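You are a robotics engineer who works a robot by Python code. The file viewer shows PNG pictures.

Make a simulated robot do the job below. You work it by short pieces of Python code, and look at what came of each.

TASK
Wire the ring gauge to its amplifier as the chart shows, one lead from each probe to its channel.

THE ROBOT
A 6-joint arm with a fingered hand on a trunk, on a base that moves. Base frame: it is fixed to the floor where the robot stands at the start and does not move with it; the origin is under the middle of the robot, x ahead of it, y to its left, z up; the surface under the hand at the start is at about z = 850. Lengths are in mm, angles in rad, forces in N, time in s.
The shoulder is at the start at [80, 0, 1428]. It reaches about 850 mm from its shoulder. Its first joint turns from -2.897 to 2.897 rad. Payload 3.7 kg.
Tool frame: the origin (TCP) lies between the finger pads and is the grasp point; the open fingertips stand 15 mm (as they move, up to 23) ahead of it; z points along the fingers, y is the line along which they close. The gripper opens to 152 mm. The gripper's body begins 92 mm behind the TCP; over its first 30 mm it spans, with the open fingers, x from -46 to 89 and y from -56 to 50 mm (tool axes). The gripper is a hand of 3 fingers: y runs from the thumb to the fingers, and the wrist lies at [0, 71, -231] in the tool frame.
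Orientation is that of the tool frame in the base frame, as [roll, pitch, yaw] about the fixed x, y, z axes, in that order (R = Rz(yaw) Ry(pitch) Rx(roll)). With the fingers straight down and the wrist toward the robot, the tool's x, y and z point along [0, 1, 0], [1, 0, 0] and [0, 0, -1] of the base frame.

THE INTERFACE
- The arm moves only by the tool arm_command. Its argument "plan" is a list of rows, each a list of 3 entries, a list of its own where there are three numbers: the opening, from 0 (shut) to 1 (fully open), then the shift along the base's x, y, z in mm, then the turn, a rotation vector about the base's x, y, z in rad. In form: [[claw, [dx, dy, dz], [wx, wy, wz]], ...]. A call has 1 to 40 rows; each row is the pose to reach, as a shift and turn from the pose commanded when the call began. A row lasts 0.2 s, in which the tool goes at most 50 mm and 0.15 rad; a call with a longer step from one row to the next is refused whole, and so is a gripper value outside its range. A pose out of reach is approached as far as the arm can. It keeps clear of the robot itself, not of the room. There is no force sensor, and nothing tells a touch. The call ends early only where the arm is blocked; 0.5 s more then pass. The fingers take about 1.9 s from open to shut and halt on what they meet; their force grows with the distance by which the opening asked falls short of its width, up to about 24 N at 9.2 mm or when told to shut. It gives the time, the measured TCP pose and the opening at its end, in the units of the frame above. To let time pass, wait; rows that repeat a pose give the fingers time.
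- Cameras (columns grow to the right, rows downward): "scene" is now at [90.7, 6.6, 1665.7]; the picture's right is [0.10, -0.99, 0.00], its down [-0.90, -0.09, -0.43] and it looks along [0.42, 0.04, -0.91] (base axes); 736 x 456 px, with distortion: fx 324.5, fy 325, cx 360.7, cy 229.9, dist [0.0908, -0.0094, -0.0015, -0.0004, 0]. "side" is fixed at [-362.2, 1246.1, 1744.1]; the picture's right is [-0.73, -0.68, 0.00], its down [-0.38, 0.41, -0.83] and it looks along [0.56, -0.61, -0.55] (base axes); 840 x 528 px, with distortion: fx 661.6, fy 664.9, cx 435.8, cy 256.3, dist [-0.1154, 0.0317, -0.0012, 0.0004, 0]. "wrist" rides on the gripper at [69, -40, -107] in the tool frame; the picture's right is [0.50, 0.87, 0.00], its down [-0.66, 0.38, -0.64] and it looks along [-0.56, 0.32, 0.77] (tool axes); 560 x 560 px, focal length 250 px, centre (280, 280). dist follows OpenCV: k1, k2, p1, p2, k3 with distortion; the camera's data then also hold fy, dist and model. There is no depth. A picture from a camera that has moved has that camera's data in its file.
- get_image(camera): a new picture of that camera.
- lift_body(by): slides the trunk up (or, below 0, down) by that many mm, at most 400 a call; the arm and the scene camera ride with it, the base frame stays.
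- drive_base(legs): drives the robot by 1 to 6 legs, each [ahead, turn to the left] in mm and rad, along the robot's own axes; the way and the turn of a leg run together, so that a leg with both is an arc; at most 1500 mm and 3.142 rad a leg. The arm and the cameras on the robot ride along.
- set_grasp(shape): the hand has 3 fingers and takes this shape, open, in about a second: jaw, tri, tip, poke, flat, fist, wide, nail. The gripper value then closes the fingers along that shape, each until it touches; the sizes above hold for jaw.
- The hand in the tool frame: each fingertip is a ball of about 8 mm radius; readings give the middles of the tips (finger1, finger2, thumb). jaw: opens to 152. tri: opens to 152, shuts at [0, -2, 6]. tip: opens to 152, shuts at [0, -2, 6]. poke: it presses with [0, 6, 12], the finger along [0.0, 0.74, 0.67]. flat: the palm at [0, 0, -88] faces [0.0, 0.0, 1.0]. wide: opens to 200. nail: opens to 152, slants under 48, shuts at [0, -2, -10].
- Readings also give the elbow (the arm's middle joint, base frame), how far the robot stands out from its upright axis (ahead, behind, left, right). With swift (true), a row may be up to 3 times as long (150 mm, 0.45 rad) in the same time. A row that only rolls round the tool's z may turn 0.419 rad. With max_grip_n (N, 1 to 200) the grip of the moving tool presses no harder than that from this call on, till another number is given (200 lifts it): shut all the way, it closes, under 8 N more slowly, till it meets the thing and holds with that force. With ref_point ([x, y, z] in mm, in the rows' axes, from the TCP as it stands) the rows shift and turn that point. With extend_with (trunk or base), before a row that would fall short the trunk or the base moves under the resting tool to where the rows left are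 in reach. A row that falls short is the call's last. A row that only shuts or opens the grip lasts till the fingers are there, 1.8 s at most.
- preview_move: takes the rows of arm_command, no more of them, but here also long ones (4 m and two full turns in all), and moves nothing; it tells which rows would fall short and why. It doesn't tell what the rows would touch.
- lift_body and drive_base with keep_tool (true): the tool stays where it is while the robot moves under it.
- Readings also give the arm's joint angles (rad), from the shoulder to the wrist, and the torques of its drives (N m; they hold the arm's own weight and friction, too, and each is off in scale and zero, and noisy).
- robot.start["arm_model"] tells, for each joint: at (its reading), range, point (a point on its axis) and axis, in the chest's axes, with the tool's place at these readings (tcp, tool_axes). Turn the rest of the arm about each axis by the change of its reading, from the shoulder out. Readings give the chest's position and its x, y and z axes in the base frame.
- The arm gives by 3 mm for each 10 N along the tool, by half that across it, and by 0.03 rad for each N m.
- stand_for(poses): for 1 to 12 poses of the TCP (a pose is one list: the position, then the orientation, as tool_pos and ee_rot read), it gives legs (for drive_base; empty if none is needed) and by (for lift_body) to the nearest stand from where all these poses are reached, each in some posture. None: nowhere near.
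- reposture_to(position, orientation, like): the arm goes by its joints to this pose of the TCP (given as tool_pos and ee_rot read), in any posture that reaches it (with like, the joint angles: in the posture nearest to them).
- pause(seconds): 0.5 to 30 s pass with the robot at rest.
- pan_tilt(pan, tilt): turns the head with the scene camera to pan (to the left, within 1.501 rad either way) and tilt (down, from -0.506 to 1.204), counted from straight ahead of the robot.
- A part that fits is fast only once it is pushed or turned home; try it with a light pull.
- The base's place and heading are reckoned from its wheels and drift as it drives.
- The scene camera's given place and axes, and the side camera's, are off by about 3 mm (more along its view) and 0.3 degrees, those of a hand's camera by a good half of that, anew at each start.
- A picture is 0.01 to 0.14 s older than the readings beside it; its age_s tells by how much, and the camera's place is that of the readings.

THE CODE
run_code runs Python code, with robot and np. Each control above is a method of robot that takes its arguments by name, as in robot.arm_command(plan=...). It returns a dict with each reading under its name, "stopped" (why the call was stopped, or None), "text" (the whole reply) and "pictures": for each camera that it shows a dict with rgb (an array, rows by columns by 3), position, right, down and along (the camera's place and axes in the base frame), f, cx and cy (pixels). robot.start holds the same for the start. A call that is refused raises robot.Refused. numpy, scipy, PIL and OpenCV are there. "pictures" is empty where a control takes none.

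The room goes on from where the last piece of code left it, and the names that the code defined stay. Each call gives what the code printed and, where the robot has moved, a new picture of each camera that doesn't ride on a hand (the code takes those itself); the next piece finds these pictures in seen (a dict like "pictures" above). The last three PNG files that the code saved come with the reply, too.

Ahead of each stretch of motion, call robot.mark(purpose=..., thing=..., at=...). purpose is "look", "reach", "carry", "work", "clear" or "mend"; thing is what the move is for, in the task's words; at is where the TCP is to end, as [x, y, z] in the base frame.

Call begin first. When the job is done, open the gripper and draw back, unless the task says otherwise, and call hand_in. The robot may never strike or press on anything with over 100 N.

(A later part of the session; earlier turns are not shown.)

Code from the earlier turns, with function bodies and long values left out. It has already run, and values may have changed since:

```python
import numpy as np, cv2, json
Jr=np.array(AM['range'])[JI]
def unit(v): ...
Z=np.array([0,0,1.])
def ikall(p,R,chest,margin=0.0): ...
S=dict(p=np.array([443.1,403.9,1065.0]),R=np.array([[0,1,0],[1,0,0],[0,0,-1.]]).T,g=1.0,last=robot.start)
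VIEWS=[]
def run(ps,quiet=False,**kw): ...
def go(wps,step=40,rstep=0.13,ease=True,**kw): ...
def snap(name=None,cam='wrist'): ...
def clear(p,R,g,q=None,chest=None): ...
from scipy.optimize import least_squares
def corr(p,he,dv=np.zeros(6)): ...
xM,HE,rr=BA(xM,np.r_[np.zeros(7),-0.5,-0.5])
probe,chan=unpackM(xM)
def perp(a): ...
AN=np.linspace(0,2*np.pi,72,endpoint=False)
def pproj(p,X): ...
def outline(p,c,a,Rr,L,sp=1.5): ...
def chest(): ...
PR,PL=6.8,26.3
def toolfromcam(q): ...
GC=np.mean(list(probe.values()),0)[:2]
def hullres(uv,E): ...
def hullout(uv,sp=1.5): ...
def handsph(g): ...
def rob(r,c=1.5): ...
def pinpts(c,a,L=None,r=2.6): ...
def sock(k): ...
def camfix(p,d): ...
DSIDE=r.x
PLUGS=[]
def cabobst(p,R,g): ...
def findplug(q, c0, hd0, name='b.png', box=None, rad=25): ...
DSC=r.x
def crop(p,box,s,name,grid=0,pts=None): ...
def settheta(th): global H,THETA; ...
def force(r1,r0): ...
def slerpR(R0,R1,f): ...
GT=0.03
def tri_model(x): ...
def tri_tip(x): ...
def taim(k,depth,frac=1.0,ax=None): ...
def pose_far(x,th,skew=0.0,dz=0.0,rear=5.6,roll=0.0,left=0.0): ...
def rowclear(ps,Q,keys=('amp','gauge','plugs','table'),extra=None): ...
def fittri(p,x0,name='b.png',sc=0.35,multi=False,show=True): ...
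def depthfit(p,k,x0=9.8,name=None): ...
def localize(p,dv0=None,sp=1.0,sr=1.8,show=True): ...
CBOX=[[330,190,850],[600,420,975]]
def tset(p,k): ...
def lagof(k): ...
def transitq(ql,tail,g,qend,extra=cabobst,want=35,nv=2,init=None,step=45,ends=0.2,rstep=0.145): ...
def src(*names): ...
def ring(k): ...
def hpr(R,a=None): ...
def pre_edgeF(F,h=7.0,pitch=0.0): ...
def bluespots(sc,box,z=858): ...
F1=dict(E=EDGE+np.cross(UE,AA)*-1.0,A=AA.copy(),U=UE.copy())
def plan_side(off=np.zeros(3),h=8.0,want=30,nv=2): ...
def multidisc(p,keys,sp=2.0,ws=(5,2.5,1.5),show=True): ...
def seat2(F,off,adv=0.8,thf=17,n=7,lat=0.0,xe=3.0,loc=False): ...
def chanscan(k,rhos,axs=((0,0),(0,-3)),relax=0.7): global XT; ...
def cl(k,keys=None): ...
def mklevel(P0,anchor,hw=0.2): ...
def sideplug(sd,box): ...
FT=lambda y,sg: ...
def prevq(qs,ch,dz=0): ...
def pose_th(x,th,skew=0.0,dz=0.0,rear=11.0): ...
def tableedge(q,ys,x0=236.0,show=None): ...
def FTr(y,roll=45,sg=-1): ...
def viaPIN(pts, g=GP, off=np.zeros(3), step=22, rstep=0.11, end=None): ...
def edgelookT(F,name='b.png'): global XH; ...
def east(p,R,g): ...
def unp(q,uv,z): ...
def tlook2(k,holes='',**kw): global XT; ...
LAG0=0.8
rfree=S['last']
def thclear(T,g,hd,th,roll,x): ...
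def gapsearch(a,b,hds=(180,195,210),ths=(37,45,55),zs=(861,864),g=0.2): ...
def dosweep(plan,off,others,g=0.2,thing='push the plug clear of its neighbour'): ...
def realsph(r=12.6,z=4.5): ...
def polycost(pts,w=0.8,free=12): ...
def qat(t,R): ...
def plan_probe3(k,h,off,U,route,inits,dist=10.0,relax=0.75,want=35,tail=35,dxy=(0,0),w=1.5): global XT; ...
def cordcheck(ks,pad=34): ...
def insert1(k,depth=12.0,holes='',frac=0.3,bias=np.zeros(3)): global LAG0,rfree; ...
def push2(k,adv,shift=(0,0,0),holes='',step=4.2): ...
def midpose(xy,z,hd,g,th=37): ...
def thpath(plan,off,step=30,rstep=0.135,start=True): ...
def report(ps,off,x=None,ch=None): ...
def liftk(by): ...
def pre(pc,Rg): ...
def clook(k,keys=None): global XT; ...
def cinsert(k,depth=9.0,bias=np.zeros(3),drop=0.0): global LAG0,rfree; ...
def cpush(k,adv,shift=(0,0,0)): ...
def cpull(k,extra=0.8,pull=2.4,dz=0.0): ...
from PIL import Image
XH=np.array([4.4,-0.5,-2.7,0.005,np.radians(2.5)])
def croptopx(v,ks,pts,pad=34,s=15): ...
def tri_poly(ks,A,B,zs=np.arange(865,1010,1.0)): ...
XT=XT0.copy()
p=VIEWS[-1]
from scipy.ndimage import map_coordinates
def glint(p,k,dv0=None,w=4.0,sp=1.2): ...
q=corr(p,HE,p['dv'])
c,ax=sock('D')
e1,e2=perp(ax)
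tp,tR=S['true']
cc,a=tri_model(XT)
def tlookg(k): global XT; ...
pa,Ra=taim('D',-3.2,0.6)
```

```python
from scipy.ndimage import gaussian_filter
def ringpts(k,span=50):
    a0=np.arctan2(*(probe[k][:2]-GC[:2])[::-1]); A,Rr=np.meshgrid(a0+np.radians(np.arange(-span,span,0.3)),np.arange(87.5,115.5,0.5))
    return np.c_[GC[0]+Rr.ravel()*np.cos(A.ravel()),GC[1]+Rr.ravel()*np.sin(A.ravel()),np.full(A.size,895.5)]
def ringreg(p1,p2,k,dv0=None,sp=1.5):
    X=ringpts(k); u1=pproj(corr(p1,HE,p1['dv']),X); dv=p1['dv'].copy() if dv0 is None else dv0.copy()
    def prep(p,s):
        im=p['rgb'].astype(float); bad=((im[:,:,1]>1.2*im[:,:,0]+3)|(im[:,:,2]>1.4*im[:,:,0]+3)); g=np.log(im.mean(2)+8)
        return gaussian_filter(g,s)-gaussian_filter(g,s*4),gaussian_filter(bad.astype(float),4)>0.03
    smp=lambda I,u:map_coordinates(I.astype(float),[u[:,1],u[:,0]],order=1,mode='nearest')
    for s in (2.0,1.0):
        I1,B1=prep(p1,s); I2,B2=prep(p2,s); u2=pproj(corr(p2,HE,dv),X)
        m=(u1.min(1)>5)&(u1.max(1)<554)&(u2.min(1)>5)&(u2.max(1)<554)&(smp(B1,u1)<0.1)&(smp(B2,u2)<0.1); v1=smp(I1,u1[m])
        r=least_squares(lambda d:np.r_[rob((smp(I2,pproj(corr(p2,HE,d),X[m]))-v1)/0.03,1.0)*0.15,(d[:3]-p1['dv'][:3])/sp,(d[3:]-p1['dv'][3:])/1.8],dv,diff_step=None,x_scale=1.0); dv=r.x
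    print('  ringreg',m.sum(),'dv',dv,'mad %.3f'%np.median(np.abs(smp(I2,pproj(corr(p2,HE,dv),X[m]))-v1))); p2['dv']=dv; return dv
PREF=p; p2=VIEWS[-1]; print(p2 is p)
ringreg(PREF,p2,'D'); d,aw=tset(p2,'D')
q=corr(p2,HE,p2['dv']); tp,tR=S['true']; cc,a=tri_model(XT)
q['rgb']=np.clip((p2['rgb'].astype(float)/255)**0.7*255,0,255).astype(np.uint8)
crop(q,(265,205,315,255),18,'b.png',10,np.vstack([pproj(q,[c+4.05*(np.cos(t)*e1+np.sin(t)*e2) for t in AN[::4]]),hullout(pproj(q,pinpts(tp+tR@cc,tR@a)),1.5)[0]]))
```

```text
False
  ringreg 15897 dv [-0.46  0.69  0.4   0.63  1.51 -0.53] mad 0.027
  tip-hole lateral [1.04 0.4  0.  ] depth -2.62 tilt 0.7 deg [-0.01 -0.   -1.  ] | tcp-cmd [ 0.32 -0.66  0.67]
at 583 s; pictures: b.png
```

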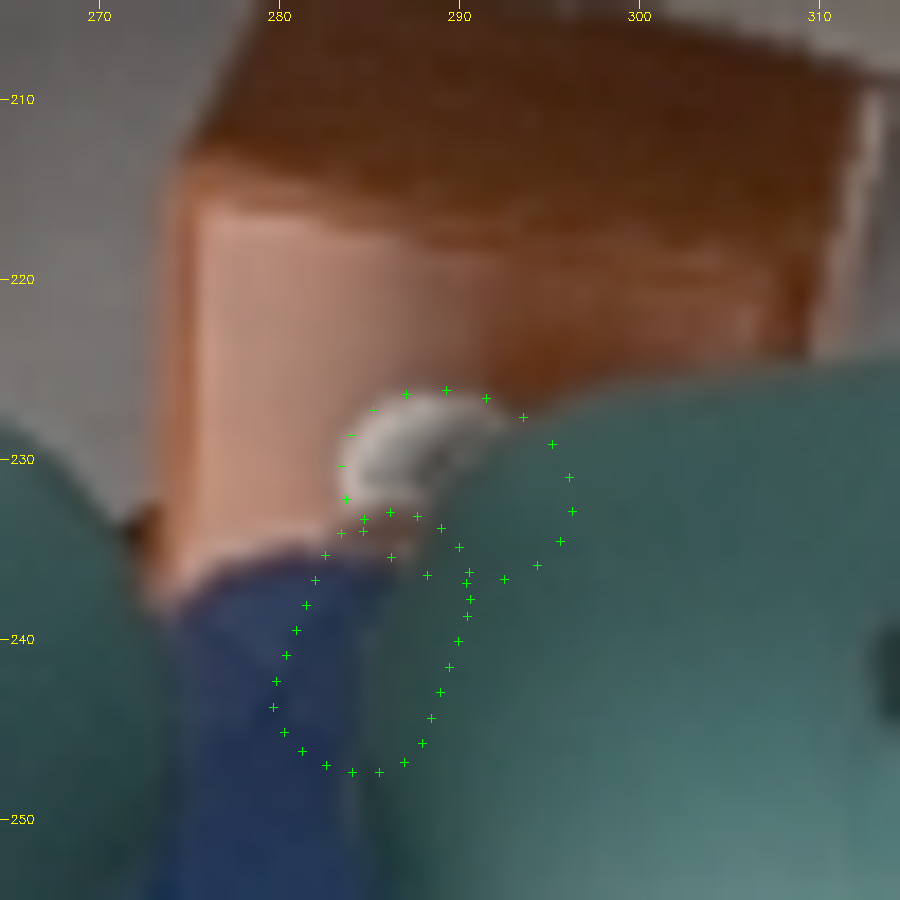

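```python
def rlook(k,depth=True):
    global XT
    p=snap(); p['ob']=[]; ringreg(PREF,p,k,dv0=DVL[0]); DVL[0]=p['dv'].copy()
    XT=fittri(p,XT,name=None,multi=True); d,aw=tset(p,k)
    q=corr(p,HE,p['dv']); c,ax=sock(k); e1,e2=perp(ax); q2=dict(q); q2['rgb']=np.clip((p['rgb'].astype(float)/255)**0.7*255,0,255).astype(np.uint8)
    crop(q2,(220,190,340,305),8,'b.png',20,pproj(q,[c+4.05*(np.cos(t)*e1+np.sin(t)*e2) for t in AN[::6]]+[c]))
    if depth:
        try: depthfit(p,k,x0=float(np.clip(d@ax,3,10)))
        except Exception as e: print(e)
        tp,tR=S['true']; print('  tips over face',[round(-(tp+tR@np.array(f)-c)@ax,1) for f in S['last']['fingertips']])
    return d,aw
def rinsert(k,depth=10.0,frac=0.3,bias=np.zeros(3)):
    global rfree,LAG0
    rfree=S['last']; LAG0=lagof(k); c,ax=sock(k)
    pa,Ra=taim(k,-1.0,frac=frac); pb,Rb=taim(k,depth,frac=frac)
    robot.mark(purpose='work',thing='push plug into probe '+k,at=pb.tolist())
    r=go([(pa+bias,Ra,GT),(pb+bias,Rb,GT)],step=4.0,ease=False); print('  force',force(r,rfree),'lag %.1f'%(lagof(k)-LAG0)); return rlook(k)
def rpush(k,adv,shift=(0,0,0),step=4.2):
    c,ax=sock(k); r=go([(S['p']+np.array(shift,float)+ax*adv,S['R'],GT)],step=step,ease=False); print('  force',force(r,rfree),'lag %.1f'%(lagof(k)-LAG0)); return rlook(k)
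def rpull(k,extra,pull):
    c,ax=sock(k); lag=lagof(k)-LAG0; p0=S['p'].copy(); R=S['R']; back=lag+pull
    r=run(([(p0+ax*extra,R,GT),(p0+ax*extra,R,GT)] if extra else [])+[(p0-ax*back*0.5,R,GT),(p0-ax*back,R,GT)]); print('  force',force(r,rfree),'lag %.1f'%(lagof(k)-LAG0)); return rlook(k)
DVL=[p2['dv'].copy()]
d,aw=rinsert('D',10.0)
```

```text
t 584.0 tcp [383.3 243.  916.8] err [ 1.45 -0.29  3.63] rot mrad [ 1.88 -8.07  0.06] gap 15.3 q [-0.94  0.05  1.71 -0.84 -1.5  -1.54] chest 1451.1 stopped None
  force [ 1.02  0.94 -8.76] lag 3.4
  ringreg 14460 dv [ 0.59  0.4   0.27  0.4   0.8  -1.22] mad 0.034
  tripod centre [-0.77 -0.42] (tips [-0.24 -0.13] ) from rear 12.9 tilt to f1 18.2 side 0.9 tip [ 5.43  2.76 26.24] [36, 33, 19] mad 0.17 score 70 rim res -0.09
  tip-hole lateral [-0.66 -0.23  0.  ] depth 4.78 tilt 1.2 deg [-0.01 -0.02 -1.  ] | tcp-cmd [-0.02 -0.11  4.69]
  socket D depth 5.01 tilt [ 0.1  -1.04] off [0.   0.06] [31, 29, 19] mad 0.19
  tips over face [np.float64(16.4), np.float64(20.5), np.float64(19.3)]
at 584 s; pictures: scene, side, b.png
```

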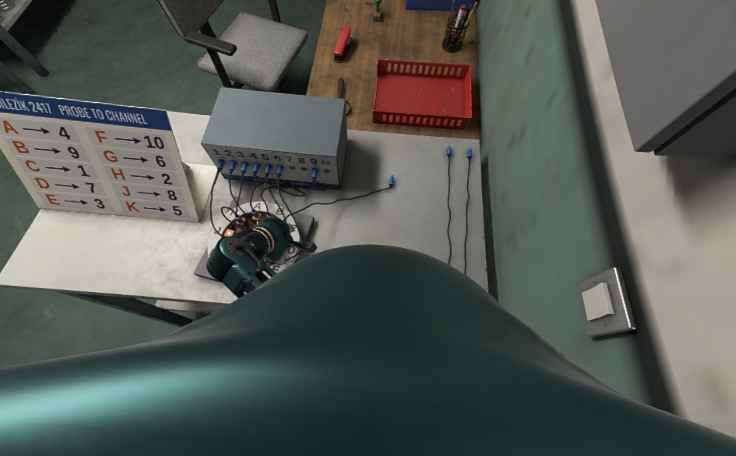

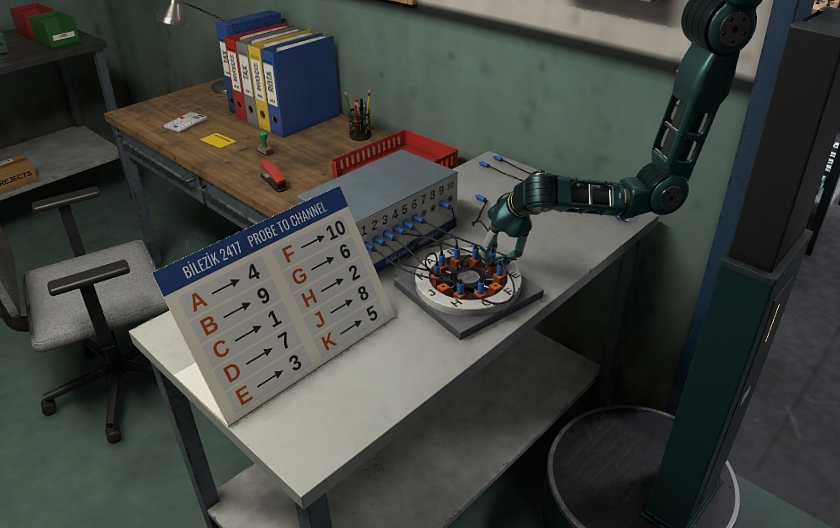

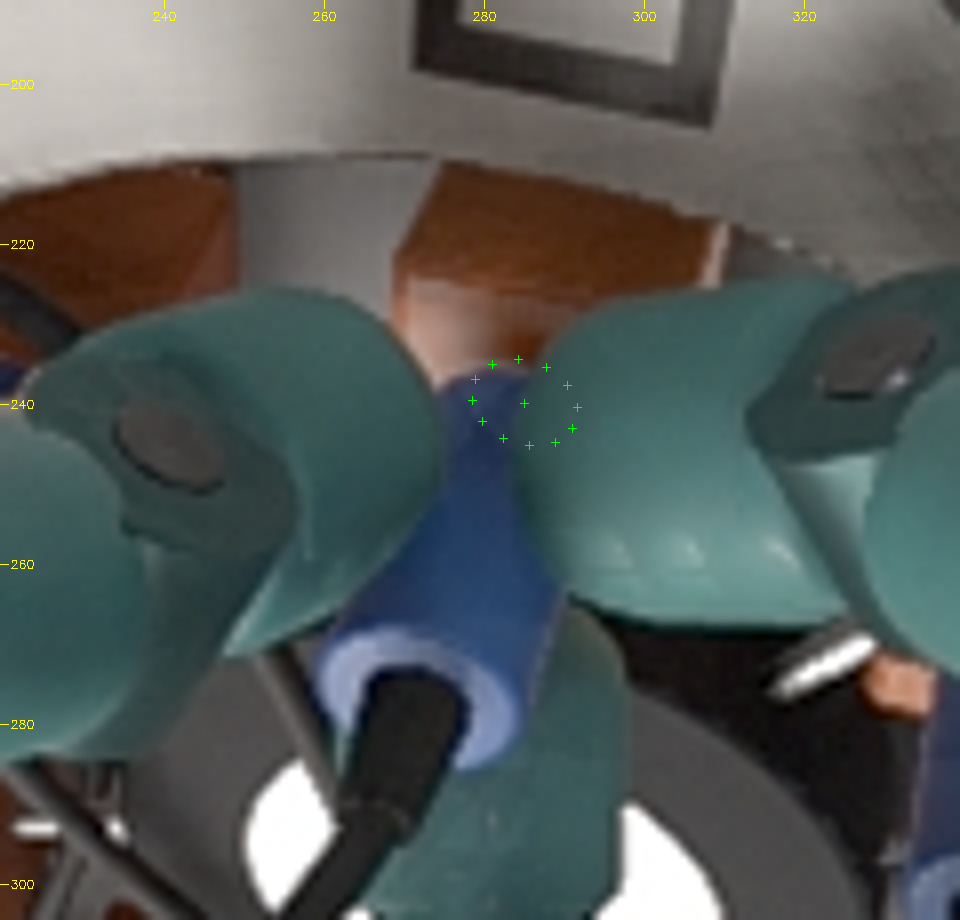

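```python
d,aw=rpush('D',7.0,shift=(0.3,0.1,0))
```

```text
t 584.7 tcp [384.8 243.8 912.1] err [2.65 0.41 5.93] rot mrad [ 1.86 -8.08 -3.94] gap 15.3 q [-0.94  0.05  1.69 -0.84 -1.49 -1.52] chest 1450.6 stopped None
  force [  3.79   2.29 -14.66] lag 5.7
  ringreg 13598 dv [-0.26 -1.    1.58  0.19  0.59 -2.27] mad 0.036
  tripod centre [-0.97 -0.5 ] (tips [-0.24 -0.13] ) from rear 13.2 tilt to f1 18.3 side 0.5 tip [ 5.14  2.81 26.02] [36, 31, 19] mad 0.14 score 72 rim res -0.10
  tip-hole lateral [-0.35 -0.03  0.  ] depth 9.57 tilt 1.1 deg [-0.01 -0.01 -1.  ] | tcp-cmd [-0.14 -0.2   6.63]
  socket D depth 9.53 tilt [-0.37 -0.73] off [0.02 0.08] [35, 28, 19] mad 0.12
  tips over face [np.float64(11.4), np.float64(15.4), np.float64(14.3)]
at 585 s; pictures: scene, side, b.png
```

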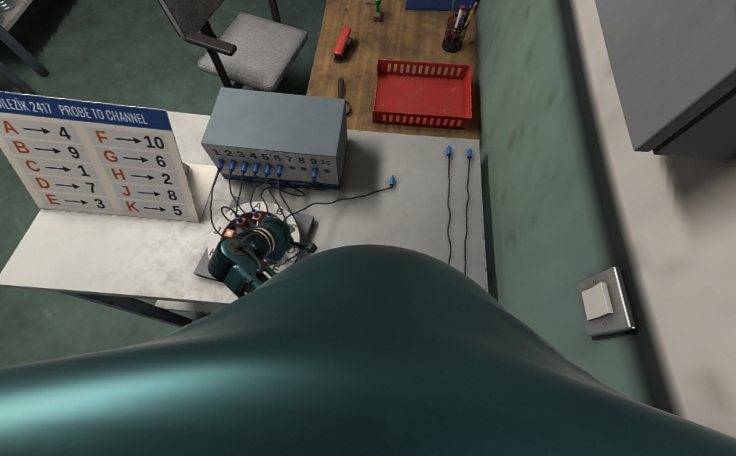

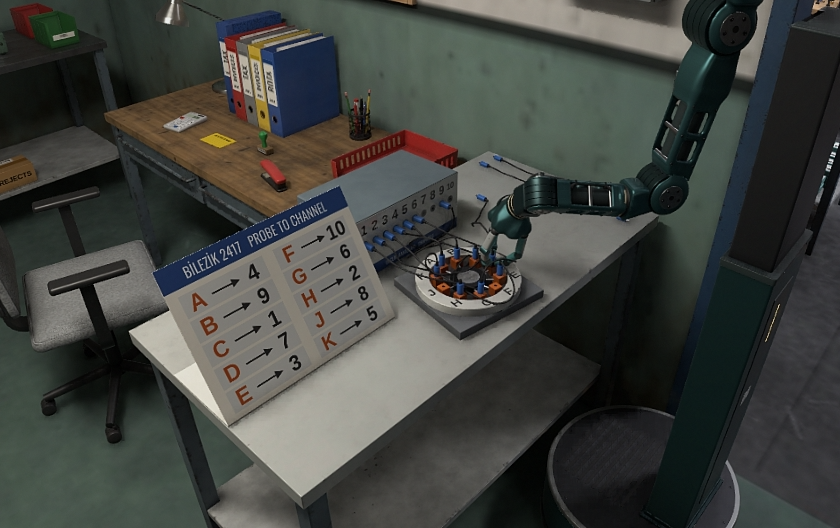

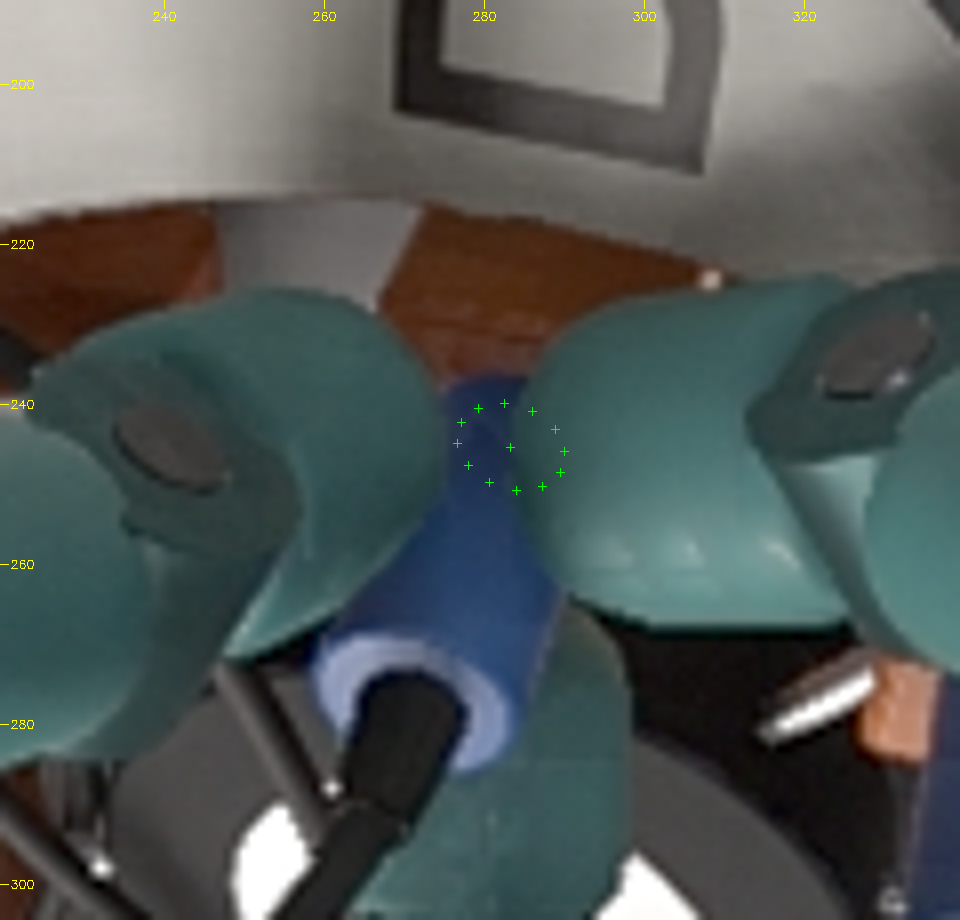

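```python
d,aw=rpull('D',1.2,2.0)
```

```text
t 586.0 tcp [382.7 243.4 913.5] err [ 0.55  0.01 -0.4 ] rot mrad [-1.23 -0.15 -4.67] gap 14.9 q [-0.94  0.05  1.7  -0.84 -1.5  -1.54] chest 1450.3 stopped None
  force [-0.47  1.37  3.03] lag -0.6
  ringreg 13798 dv [-0.8  -0.04  1.43  0.18  1.08 -2.44] mad 0.034
  tripod centre [-0.91 -0.52] (tips [-0.35 -0.19] ) from rear 12.2 tilt to f1 17.8 side 0.3 tip [ 5.24  2.91 26.98] [33, 28, 17] mad 0.16 score 65 rim res -0.03
  tip-hole lateral [-0.4   0.05  0.  ] depth 9.60 tilt 1.1 deg [-0.02 -0.01 -1.  ] | tcp-cmd [-0.06 -0.1  -0.16]
  socket D depth 9.50 tilt [-0.36 -0.54] off [0.   0.08] [34, 25, 18] mad 0.17
  tips over face [np.float64(11.0), np.float64(16.3), np.float64(15.2)]
at 586 s; pictures: scene, side, b.png
```

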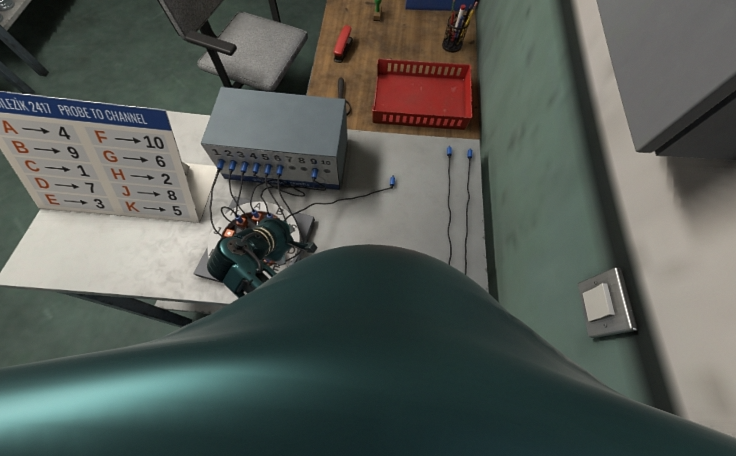

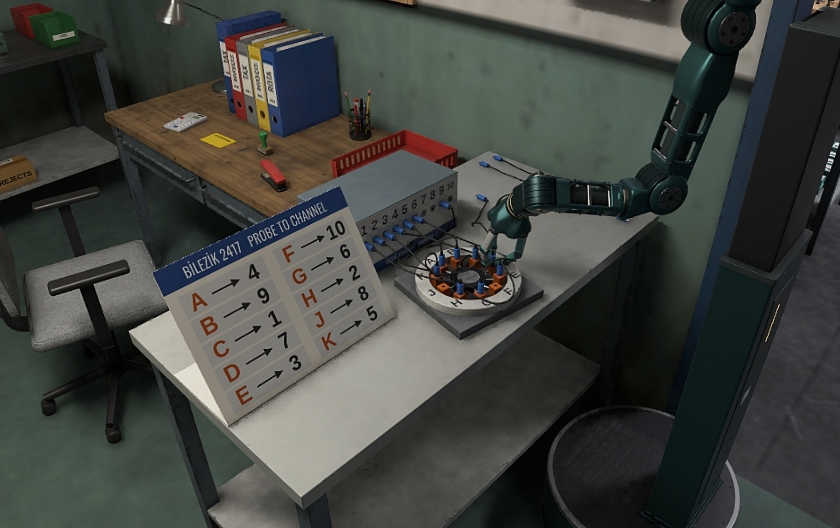

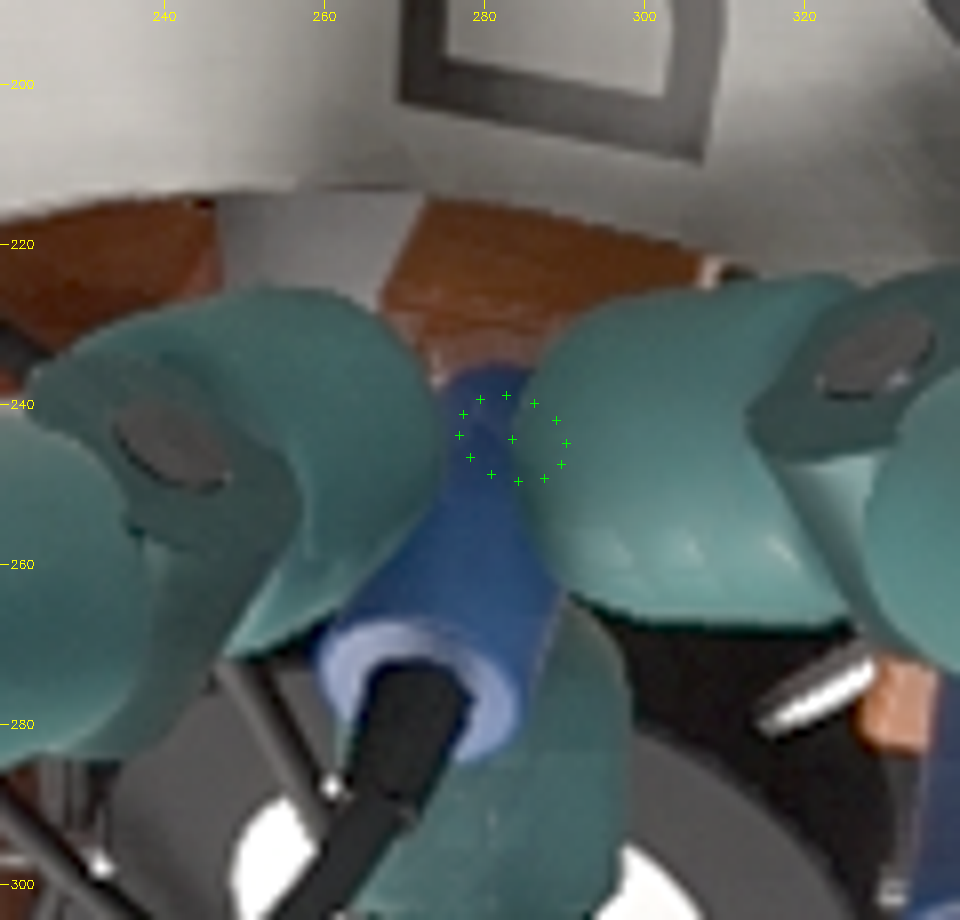

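```python
p0,R0=S['p'].copy(),S['R'].copy(); z=R0[:,2]; dirn=unit(z-Z*1.0)
PS=[(p0-Z*0.6,R0,0.11),(p0-dirn*3,R0,0.17),(p0-dirn*15,R0,0.19),(p0-dirn*34,R0,0.2),(p0-dirn*58+[2,-4,0],R0,0.2),(p0-dirn*80+[8,-16,0],R0,0.2)]
PLUGS.append('D')
for p_,R_,g_ in PS: print(p_.round(1),{k:round(float(v),1) for k,v in clear(p_,R_,g_).items() if v<30})
robot.mark(purpose='clear',thing='plug in probe D',at=PS[-1][0].tolist())
r=run(PS,max_grip_n=8)
p=snap(); Image.fromarray(p['rgb']).resize((1120,1120),Image.LANCZOS).save('c.png')
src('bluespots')
v=camfix(snap(cam='scene'),DSC); crop(v,(280,130,480,260),6,'b.png',20)
```

```text
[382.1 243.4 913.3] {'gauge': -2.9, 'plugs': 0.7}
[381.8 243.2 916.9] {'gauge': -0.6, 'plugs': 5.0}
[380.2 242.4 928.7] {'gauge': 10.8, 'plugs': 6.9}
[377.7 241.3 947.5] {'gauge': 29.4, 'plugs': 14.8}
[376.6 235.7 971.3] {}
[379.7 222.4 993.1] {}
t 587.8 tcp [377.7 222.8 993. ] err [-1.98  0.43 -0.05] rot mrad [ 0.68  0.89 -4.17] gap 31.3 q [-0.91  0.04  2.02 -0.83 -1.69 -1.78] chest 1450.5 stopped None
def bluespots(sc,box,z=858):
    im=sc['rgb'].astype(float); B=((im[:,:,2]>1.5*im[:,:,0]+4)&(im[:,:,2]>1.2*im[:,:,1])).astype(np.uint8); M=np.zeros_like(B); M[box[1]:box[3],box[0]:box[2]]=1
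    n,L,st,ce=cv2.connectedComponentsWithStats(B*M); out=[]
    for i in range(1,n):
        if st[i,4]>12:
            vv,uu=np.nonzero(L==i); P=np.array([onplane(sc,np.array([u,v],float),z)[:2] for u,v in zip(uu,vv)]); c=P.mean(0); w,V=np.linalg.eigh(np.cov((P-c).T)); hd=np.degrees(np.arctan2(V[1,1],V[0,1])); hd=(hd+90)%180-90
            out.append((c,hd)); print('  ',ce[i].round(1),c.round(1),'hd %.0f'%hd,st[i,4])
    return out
at 588 s; pictures: scene, side, c.png, b.png
```

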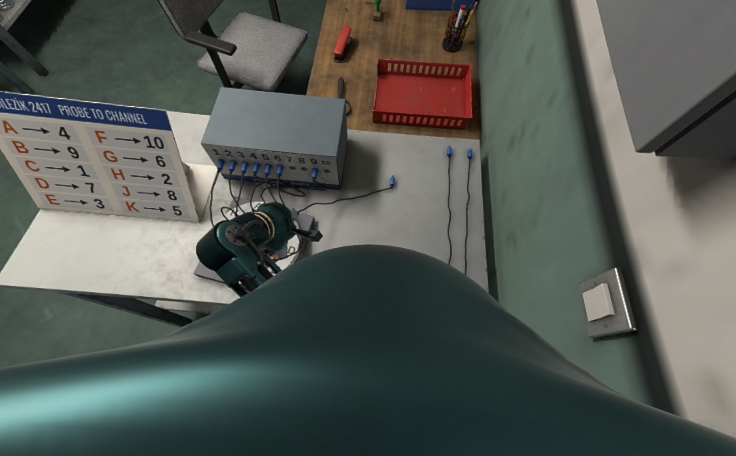

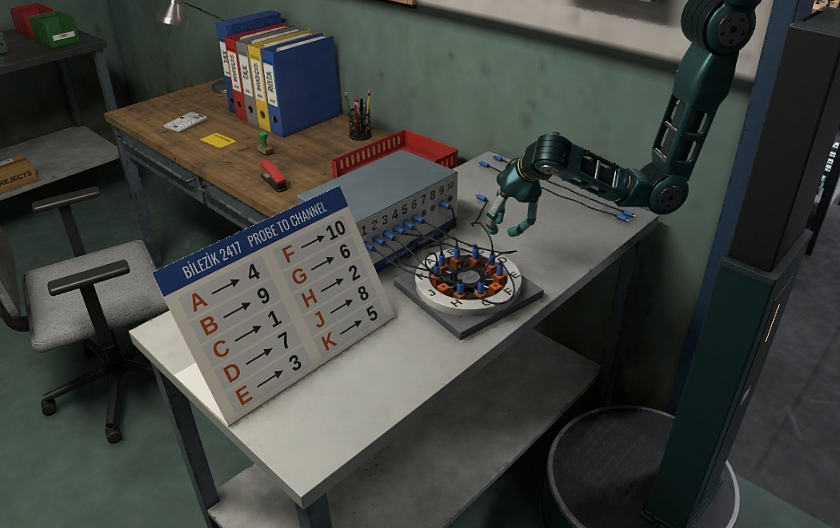

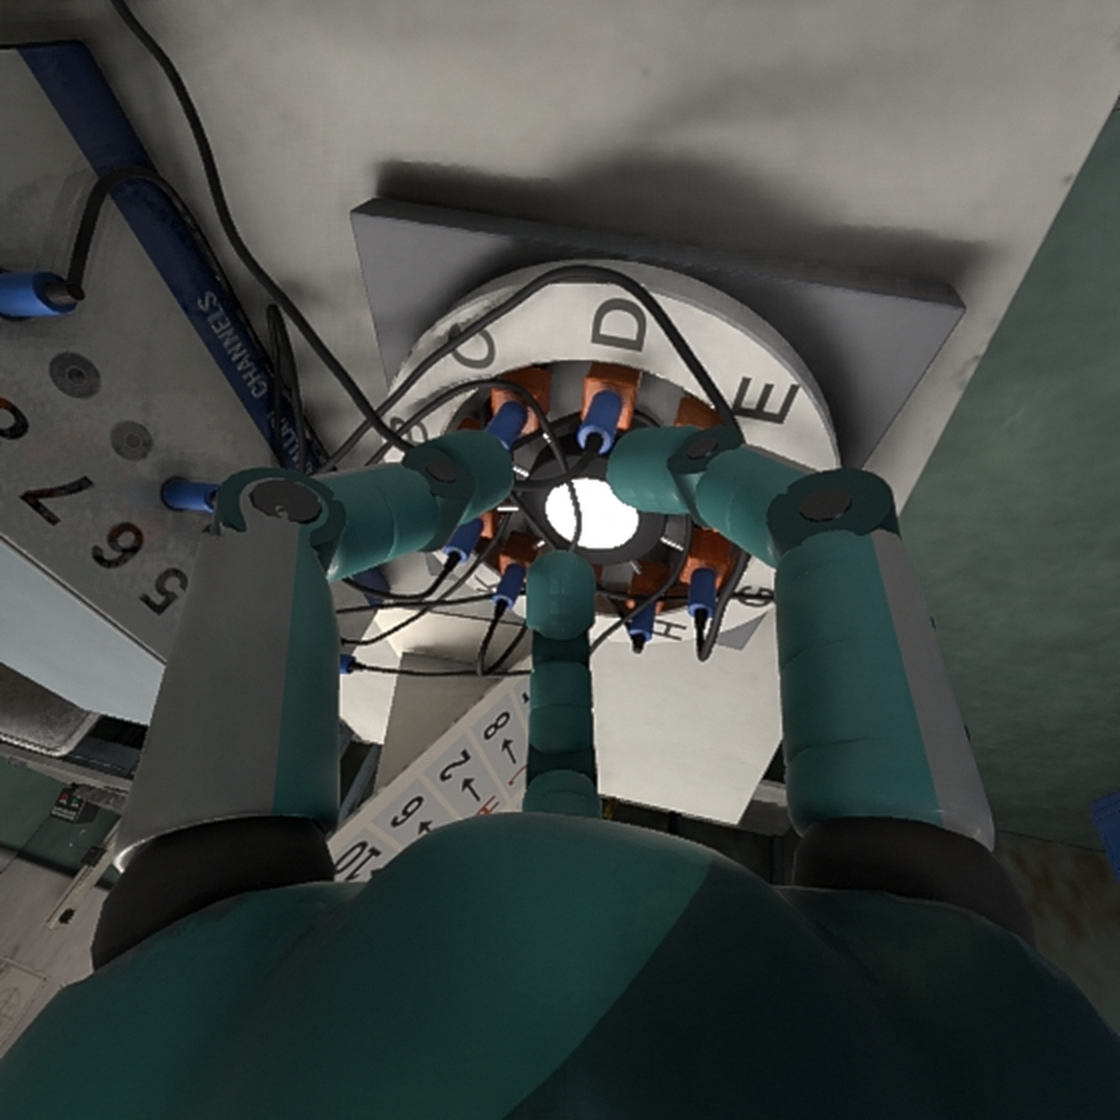

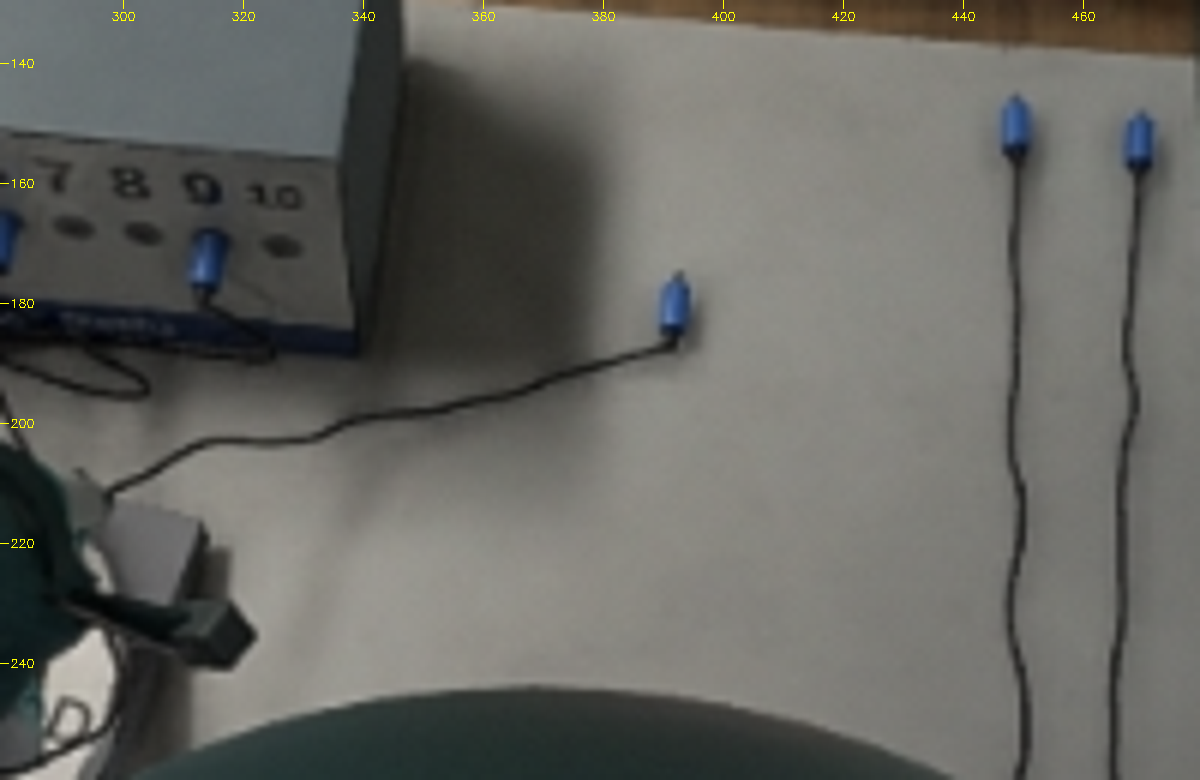

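```python
o_=bluespots(v,(370,165,420,200))
vd=camfix(snap(cam='side'),DSIDE); vd['rgb']=np.clip((vd['rgb'].astype(float)/255)**0.7*255,0,255).astype(np.uint8); crop(vd,(450,180,550,290),9,'b.png',20)
localize(p); 
for k in 'DCG': depthfit(p,k,x0=9.5)
crop(p,(180,150,390,340),5,'c.png',20)
```

```text
[392.1 180.9] [642.2 -38.6] hd -5 35
  loc [7, 8] dv [ 0.34 -0.53 -0.23 -0.12  0.03 -0.73] maxres 0.10
  socket D depth 9.83 tilt [-0.82 -0.01] off [ 0.1  -0.02] [44, 19, 8] mad 0.17
  socket C depth 8.34 tilt [-1.93  3.17] off [ 0.19 -0.14] [44, 0, 4] mad 0.21
  socket G depth 8.89 tilt [ 0.25 -0.56] off [0.09 0.01] [54, 3, 9] mad 0.43
at 588 s; pictures: b.png, c.png
```

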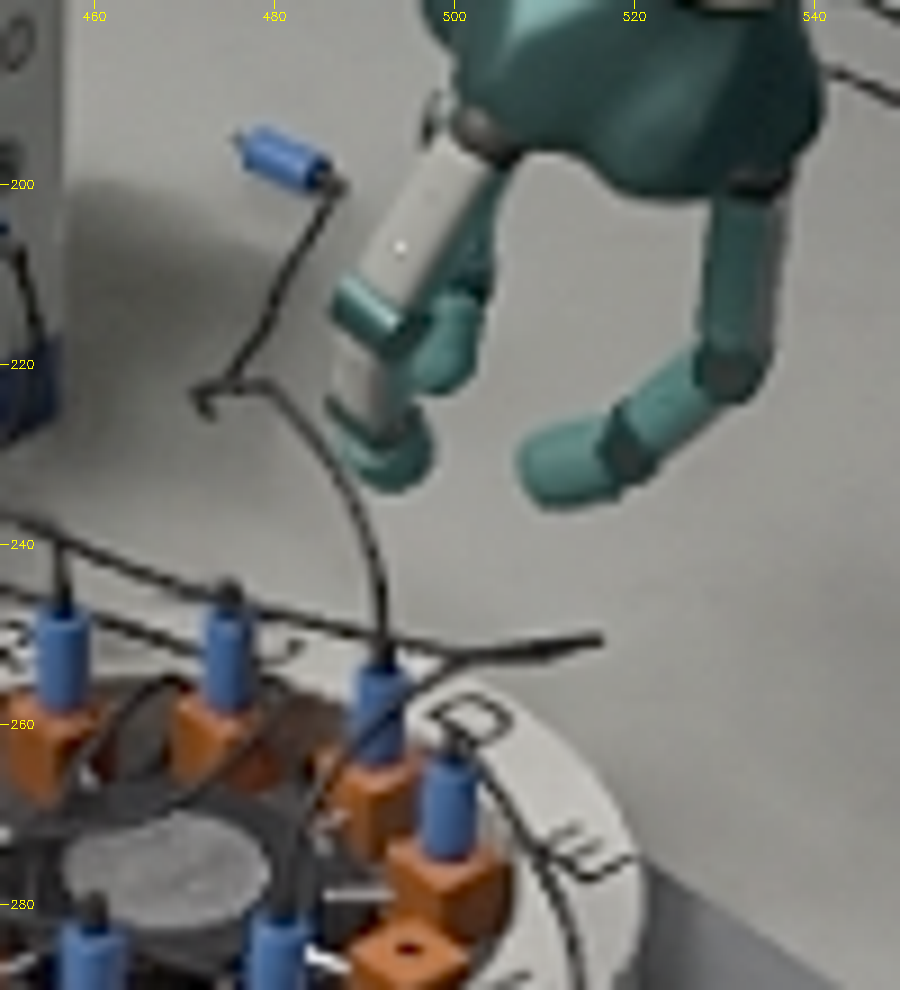

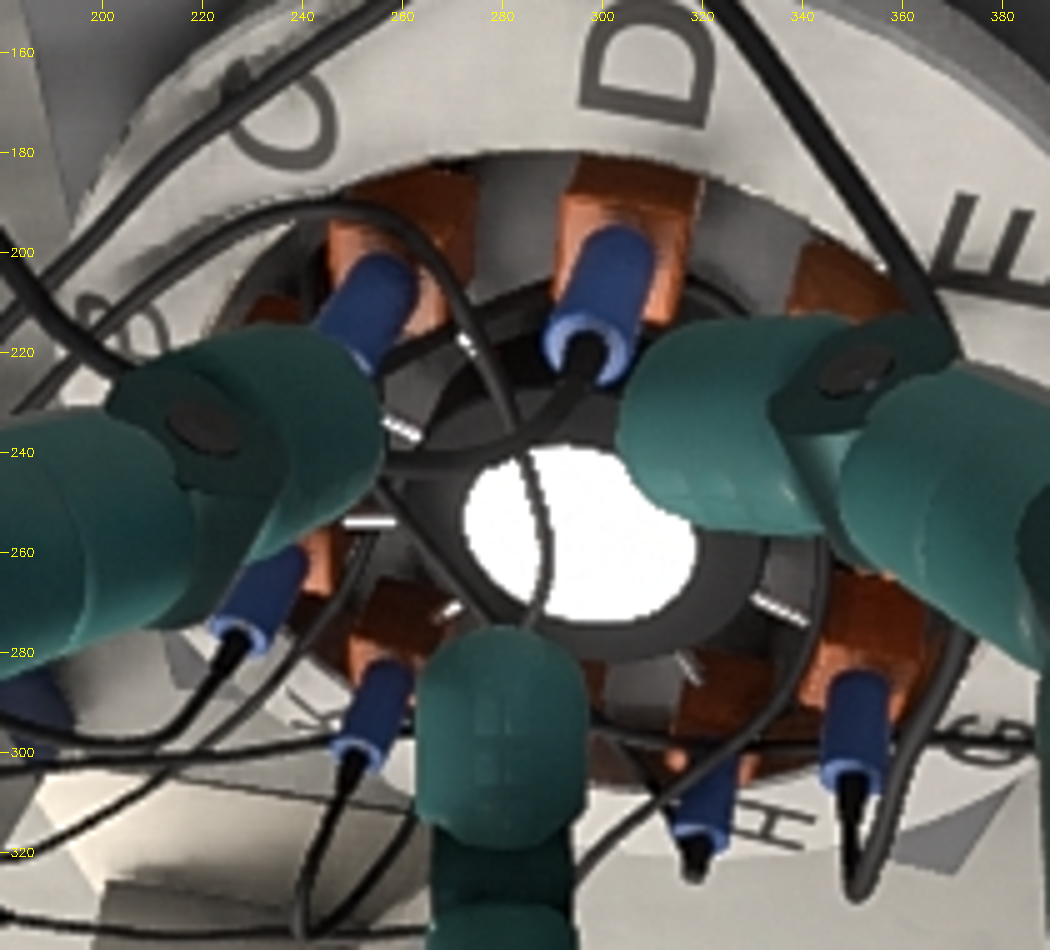

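```python
XF=np.array([642.2,-38.6,np.radians(-5)]); settheta(37)
for ch_ in (1450,1430,1410,1390):
    for sk in (0,):
        pg,Rg=pose_far(XF,37,sk,0,9.3); s=ikall(pg,Rg,ch_); print(ch_,sk,np.round(s,2).tolist(),{k:round(float(v),1) for k,v in clear(pg,Rg,0.2,s[0] if s else None,ch_).items() if v<60})
print(F1); 
XHs=XH.copy(); XH=np.array([4.5,-0.3,-2.5,0,0.]); pe,Re=pre_edgeF(F1,8,2); print(pe,hpr(Re))
for ch_ in (1450,1430,1410,1390): print(ch_,np.round(ikall(pe,Re,ch_),2).tolist())
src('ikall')
```

```text
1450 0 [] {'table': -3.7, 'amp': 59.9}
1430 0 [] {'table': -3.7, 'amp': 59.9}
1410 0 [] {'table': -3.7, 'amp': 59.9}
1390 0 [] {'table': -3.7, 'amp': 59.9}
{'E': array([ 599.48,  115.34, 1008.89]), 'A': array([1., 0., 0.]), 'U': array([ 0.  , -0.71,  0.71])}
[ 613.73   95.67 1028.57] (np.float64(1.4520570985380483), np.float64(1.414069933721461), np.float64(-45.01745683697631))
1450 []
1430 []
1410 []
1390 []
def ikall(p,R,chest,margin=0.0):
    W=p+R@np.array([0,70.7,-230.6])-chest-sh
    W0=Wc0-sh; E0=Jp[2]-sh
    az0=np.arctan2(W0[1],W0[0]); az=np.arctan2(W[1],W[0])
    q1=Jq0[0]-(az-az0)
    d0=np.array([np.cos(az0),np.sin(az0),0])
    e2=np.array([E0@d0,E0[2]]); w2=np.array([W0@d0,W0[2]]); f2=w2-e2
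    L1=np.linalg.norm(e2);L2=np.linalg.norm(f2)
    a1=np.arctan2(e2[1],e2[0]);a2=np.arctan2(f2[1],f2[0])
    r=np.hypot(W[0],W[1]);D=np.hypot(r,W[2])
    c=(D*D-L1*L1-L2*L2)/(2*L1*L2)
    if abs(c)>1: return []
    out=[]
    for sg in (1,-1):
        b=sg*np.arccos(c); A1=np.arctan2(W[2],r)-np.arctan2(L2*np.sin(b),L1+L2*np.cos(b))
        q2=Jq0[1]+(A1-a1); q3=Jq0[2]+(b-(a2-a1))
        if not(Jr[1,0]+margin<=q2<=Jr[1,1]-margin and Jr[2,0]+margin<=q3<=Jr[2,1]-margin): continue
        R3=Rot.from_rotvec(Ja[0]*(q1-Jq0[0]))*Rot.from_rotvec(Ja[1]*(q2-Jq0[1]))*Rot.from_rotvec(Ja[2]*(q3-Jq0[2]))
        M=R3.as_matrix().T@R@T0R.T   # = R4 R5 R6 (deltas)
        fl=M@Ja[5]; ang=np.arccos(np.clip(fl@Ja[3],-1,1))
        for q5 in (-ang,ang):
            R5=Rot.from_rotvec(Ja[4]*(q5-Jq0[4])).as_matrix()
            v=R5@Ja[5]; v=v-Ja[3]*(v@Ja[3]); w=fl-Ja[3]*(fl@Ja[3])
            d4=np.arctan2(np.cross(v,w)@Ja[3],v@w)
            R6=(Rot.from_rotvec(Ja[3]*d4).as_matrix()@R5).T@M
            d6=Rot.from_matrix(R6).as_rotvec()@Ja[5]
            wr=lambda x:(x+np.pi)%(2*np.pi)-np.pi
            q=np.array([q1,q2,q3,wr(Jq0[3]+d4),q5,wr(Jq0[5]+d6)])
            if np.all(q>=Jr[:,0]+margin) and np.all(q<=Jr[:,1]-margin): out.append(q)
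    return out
at 588 s; pictures: none, as the robot has not moved
```

```python
for dz in (0,-20,-40,-60):
    ch_=chest()+[0,0,dz]; pg,Rg=pose_far(XF,37,0,0,9.3); s=ikall(pg,Rg,ch_)
    print(dz,np.round(s,2).tolist(),{k:round(float(v),1) for k,v in clear(pg,Rg,0.2,s[0] if s else None,ch_).items() if v<70},'| edge',np.round(ikall(pe,Re,ch_),2).tolist())
print(Jr)
```

```text
0 [[0.21, 0.39, 0.88, 0.8, -1.0, 0.28]] {'table': -3.7, 'amp': 59.9} | edge [[0.18, 0.26, 1.37, 1.43, -1.36, 0.66]]
-20 [[0.21, 0.36, 1.02, 0.76, -1.07, 0.36]] {'table': -3.7, 'amp': 59.9} | edge [[0.18, 0.25, 1.45, 1.42, -1.37, 0.74]]
-40 [[0.21, 0.33, 1.13, 0.73, -1.14, 0.43]] {'table': -3.7, 'amp': 59.9} | edge [[0.18, 0.25, 1.52, 1.4, -1.38, 0.81]]
-60 [[0.21, 0.32, 1.23, 0.71, -1.2, 0.49]] {'table': -3.7, 'amp': 59.9} | edge [[0.18, 0.26, 1.59, 1.39, -1.39, 0.89]]
[[-2.86  2.86]
 [-1.15  2.16]
 [ 0.03  2.57]
 [-2.86  2.86]
 [-2.01  0.96]
 [-3.    3.  ]]
at 588 s; pictures: none, as the robot has not moved
```

```python
pg,Rg=pose_far(XF,37,2,0,9.3); ph=pg+[-3,0,20]
qe=ikall(ph,Rg,chest())[0]
CB0=[list(CBOX[0]),list(CBOX[1])]; CBOX[0][1]=170
ps,Q=transitq([],[(ph+[-18,2,25],Rg),(ph,Rg)],0.2,qe)
rowclear(ps,Q,('amp','cab','plugs','table'),cabobst)
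```

```text
rows 27 min clearance {'table': (16, 26), 'amp': (34, 12), 'gauge': (78, 0), 'plugs': (53, 0), 'cab': (13, 0)}
  path (385, 221, 996) (412, 215, 1007) (441, 204, 1016) (472, 187, 1021) (500, 163, 1020) (522, 135, 1015) (537, 103, 1004) (550, 79, 986) (562, 59, 970) (573, 38, 957) (587, 14, 948) (600, -9, 938) (615, -33, 920) (637, -38, 890)
  q range [-0.89  0.06  1.02 -0.82 -1.95 -1.74] [ 0.23  0.36  2.02  0.77 -1.11  0.42]
   every row is in reach
   amp [99, 99, 99, 99, 99, 99, 98, 82, 68, 55, 44, 35, 33, 39, 39, 36, 36, 42, 49, 60, 74, 88, 81, 73, 69, 65, 63]
   cab [13, 19, 24, 29, 34, 38, 38, 40, 43, 43, 43, 47, 55, 63, 71, 79, 83, 82, 82, 85, 91, 99, 99, 99, 99, 99, 99]
   plugs [52, 55, 59, 67, 72, 77, 85, 88, 82, 78, 75, 71, 70, 71, 73, 77, 84, 94, 99, 99, 99, 99, 99, 99, 99, 99, 99]
   table [99, 99, 99, 99, 99, 99, 99, 99, 99, 99, 99, 99, 99, 99, 99, 93, 85, 78, 72, 68, 65, 63, 59, 54, 46, 24, 16]
at 588 s; pictures: scene, side
```

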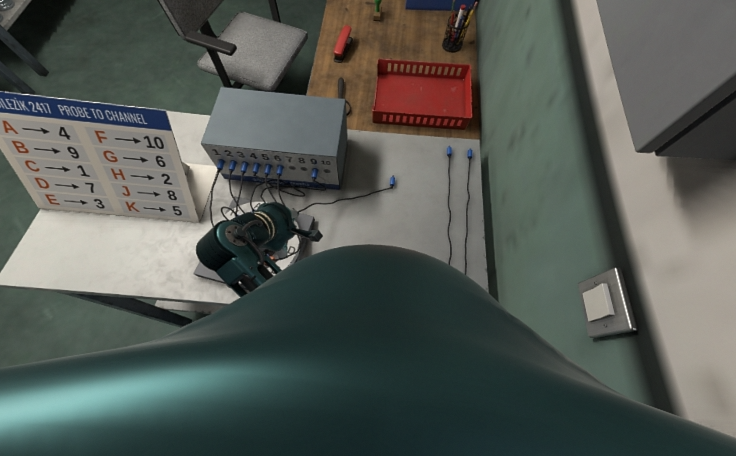

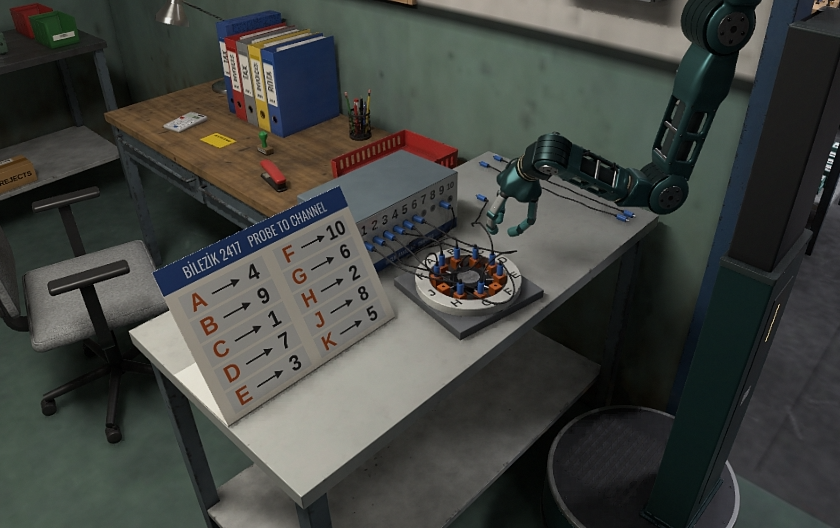

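```python
arch=np.array([(384,244,935),(392,252,962),(415,255,978),(445,235,972),(480,205,935),(515,180,880),(540,150,853),(570,60,853),(615,-35,855)],float)
archP=np.vstack([np.linspace(a,b,5) for a,b in zip(arch,arch[1:])])[:30]
def archobst(p,R,g):
    Hs=handsph(g); P=Hs[:,:3]@R.T+p; d=np.linalg.norm(P[:,None]-archP[None],axis=2).min(1)-Hs[:,3]
    return dict(cabobst(p,R,g),arch=d.min()-10)
def qpose(p,R): return [q for q in ikall(np.array(p,float),R,chest(),-0.3) if q[4]<0][0]
init=[qpose((420,130,1000),slerpR(S['R'],Rg,0.3)),qpose((520,20,960),slerpR(S['R'],Rg,0.68))]
ps,Q=transitq([],[(ph+[-18,0,22],Rg),(ph,Rg)],0.2,qe,extra=archobst,init=init,want=45)
rowclear(ps,Q,('amp','cab','arch','plugs','table'),archobst)
```

```text
rows 27 min clearance {'table': (16, 26), 'amp': (47, 15), 'gauge': (78, 0), 'plugs': (55, 0), 'cab': (14, 0), 'arch': (12, 0)}
  path (384, 218, 997) (405, 199, 1017) (429, 188, 1026) (456, 174, 1030) (482, 153, 1030) (507, 127, 1026) (529, 98, 1018) (548, 68, 1007) (562, 40, 992) (573, 16, 974) (582, 0, 957) (596, -18, 940) (613, -35, 919) (637, -38, 890)
  q range [-0.87 -0.02  1.02 -0.8  -1.68 -1.75] [ 0.24  0.36  2.19  0.77 -1.11  0.4 ]
   every row is in reach
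   amp [99, 99, 99, 99, 99, 99, 99, 99, 93, 80, 67, 55, 49, 51, 48, 47, 52, 61, 70, 79, 89, 99, 90, 79, 72, 67, 63]
   cab [13, 22, 32, 39, 43, 46, 48, 50, 52, 54, 57, 62, 70, 79, 90, 97, 97, 98, 99, 99, 99, 99, 99, 99, 99, 99, 99]
   arch [12, 20, 34, 45, 46, 45, 47, 53, 62, 72, 83, 94, 99, 99, 99, 99, 99, 99, 99, 99, 99, 99, 99, 99, 99, 99, 99]
   plugs [54, 63, 74, 81, 87, 92, 97, 99, 97, 92, 91, 91, 89, 91, 95, 99, 99, 99, 99, 99, 99, 99, 99, 99, 99, 99, 99]
   table [99, 99, 99, 99, 99, 99, 99, 99, 99, 99, 99, 99, 99, 99, 99, 99, 99, 93, 86, 79, 72, 67, 62, 54, 44, 24, 16]
at 588 s; pictures: scene, side
```

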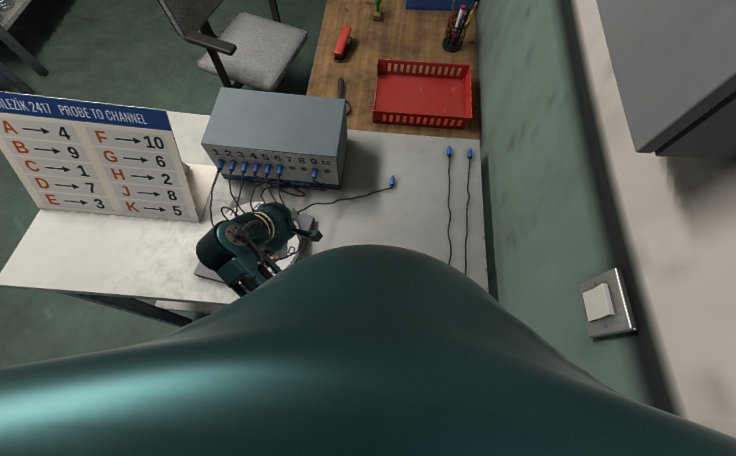

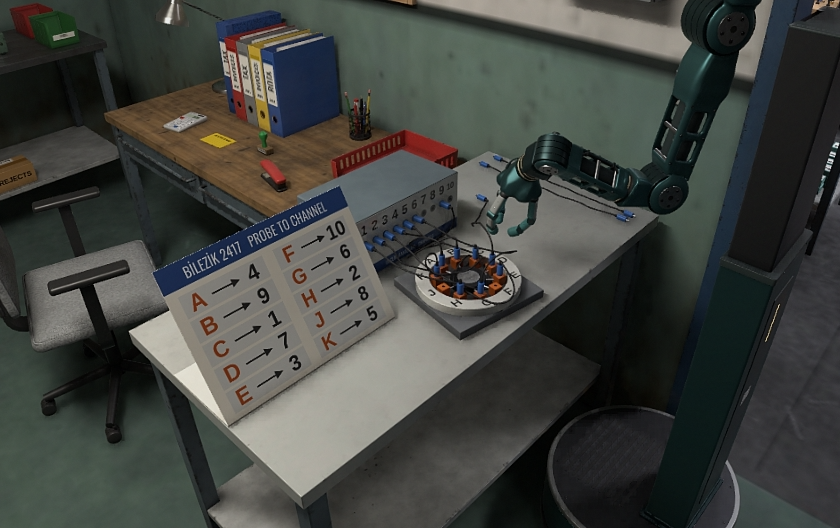

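```python
robot.mark(purpose='reach',thing="other plug of probe D's lead",at=ph.tolist())
r=run(ps)
p=snap(); q=corr(p,HE); cam=toolfromcam(q)[0]; print('cam-cmd',cam-S['p'],'reading-cmd',np.array(r['tool_pos'])-S['p'])
XF=findplug(q,XF,XF[2],'b.png',rad=16)
crop(p,(130,130,400,400),4,'c.png',20)
```

```text
t 593.8 tcp [637.6 -37.9 890. ] err [ 0.51  0.45 -0.4 ] rot mrad [ 1.48 -0.37 -8.44] gap 31.3 q [ 0.22  0.36  1.02  0.77 -1.1   0.33] chest 1450.6 stopped None
cam-cmd [-0.27  0.57 -0.57] reading-cmd [ 0.51  0.45 -0.4 ]
  plug [643.63 -38.25] hd -1.8 (56, 25) 0.132 | free fit [644.99 -39.65 854.72] [-1.7   0.07] sd z 0.9
at 594 s; pictures: scene, side, b.png, c.png
```

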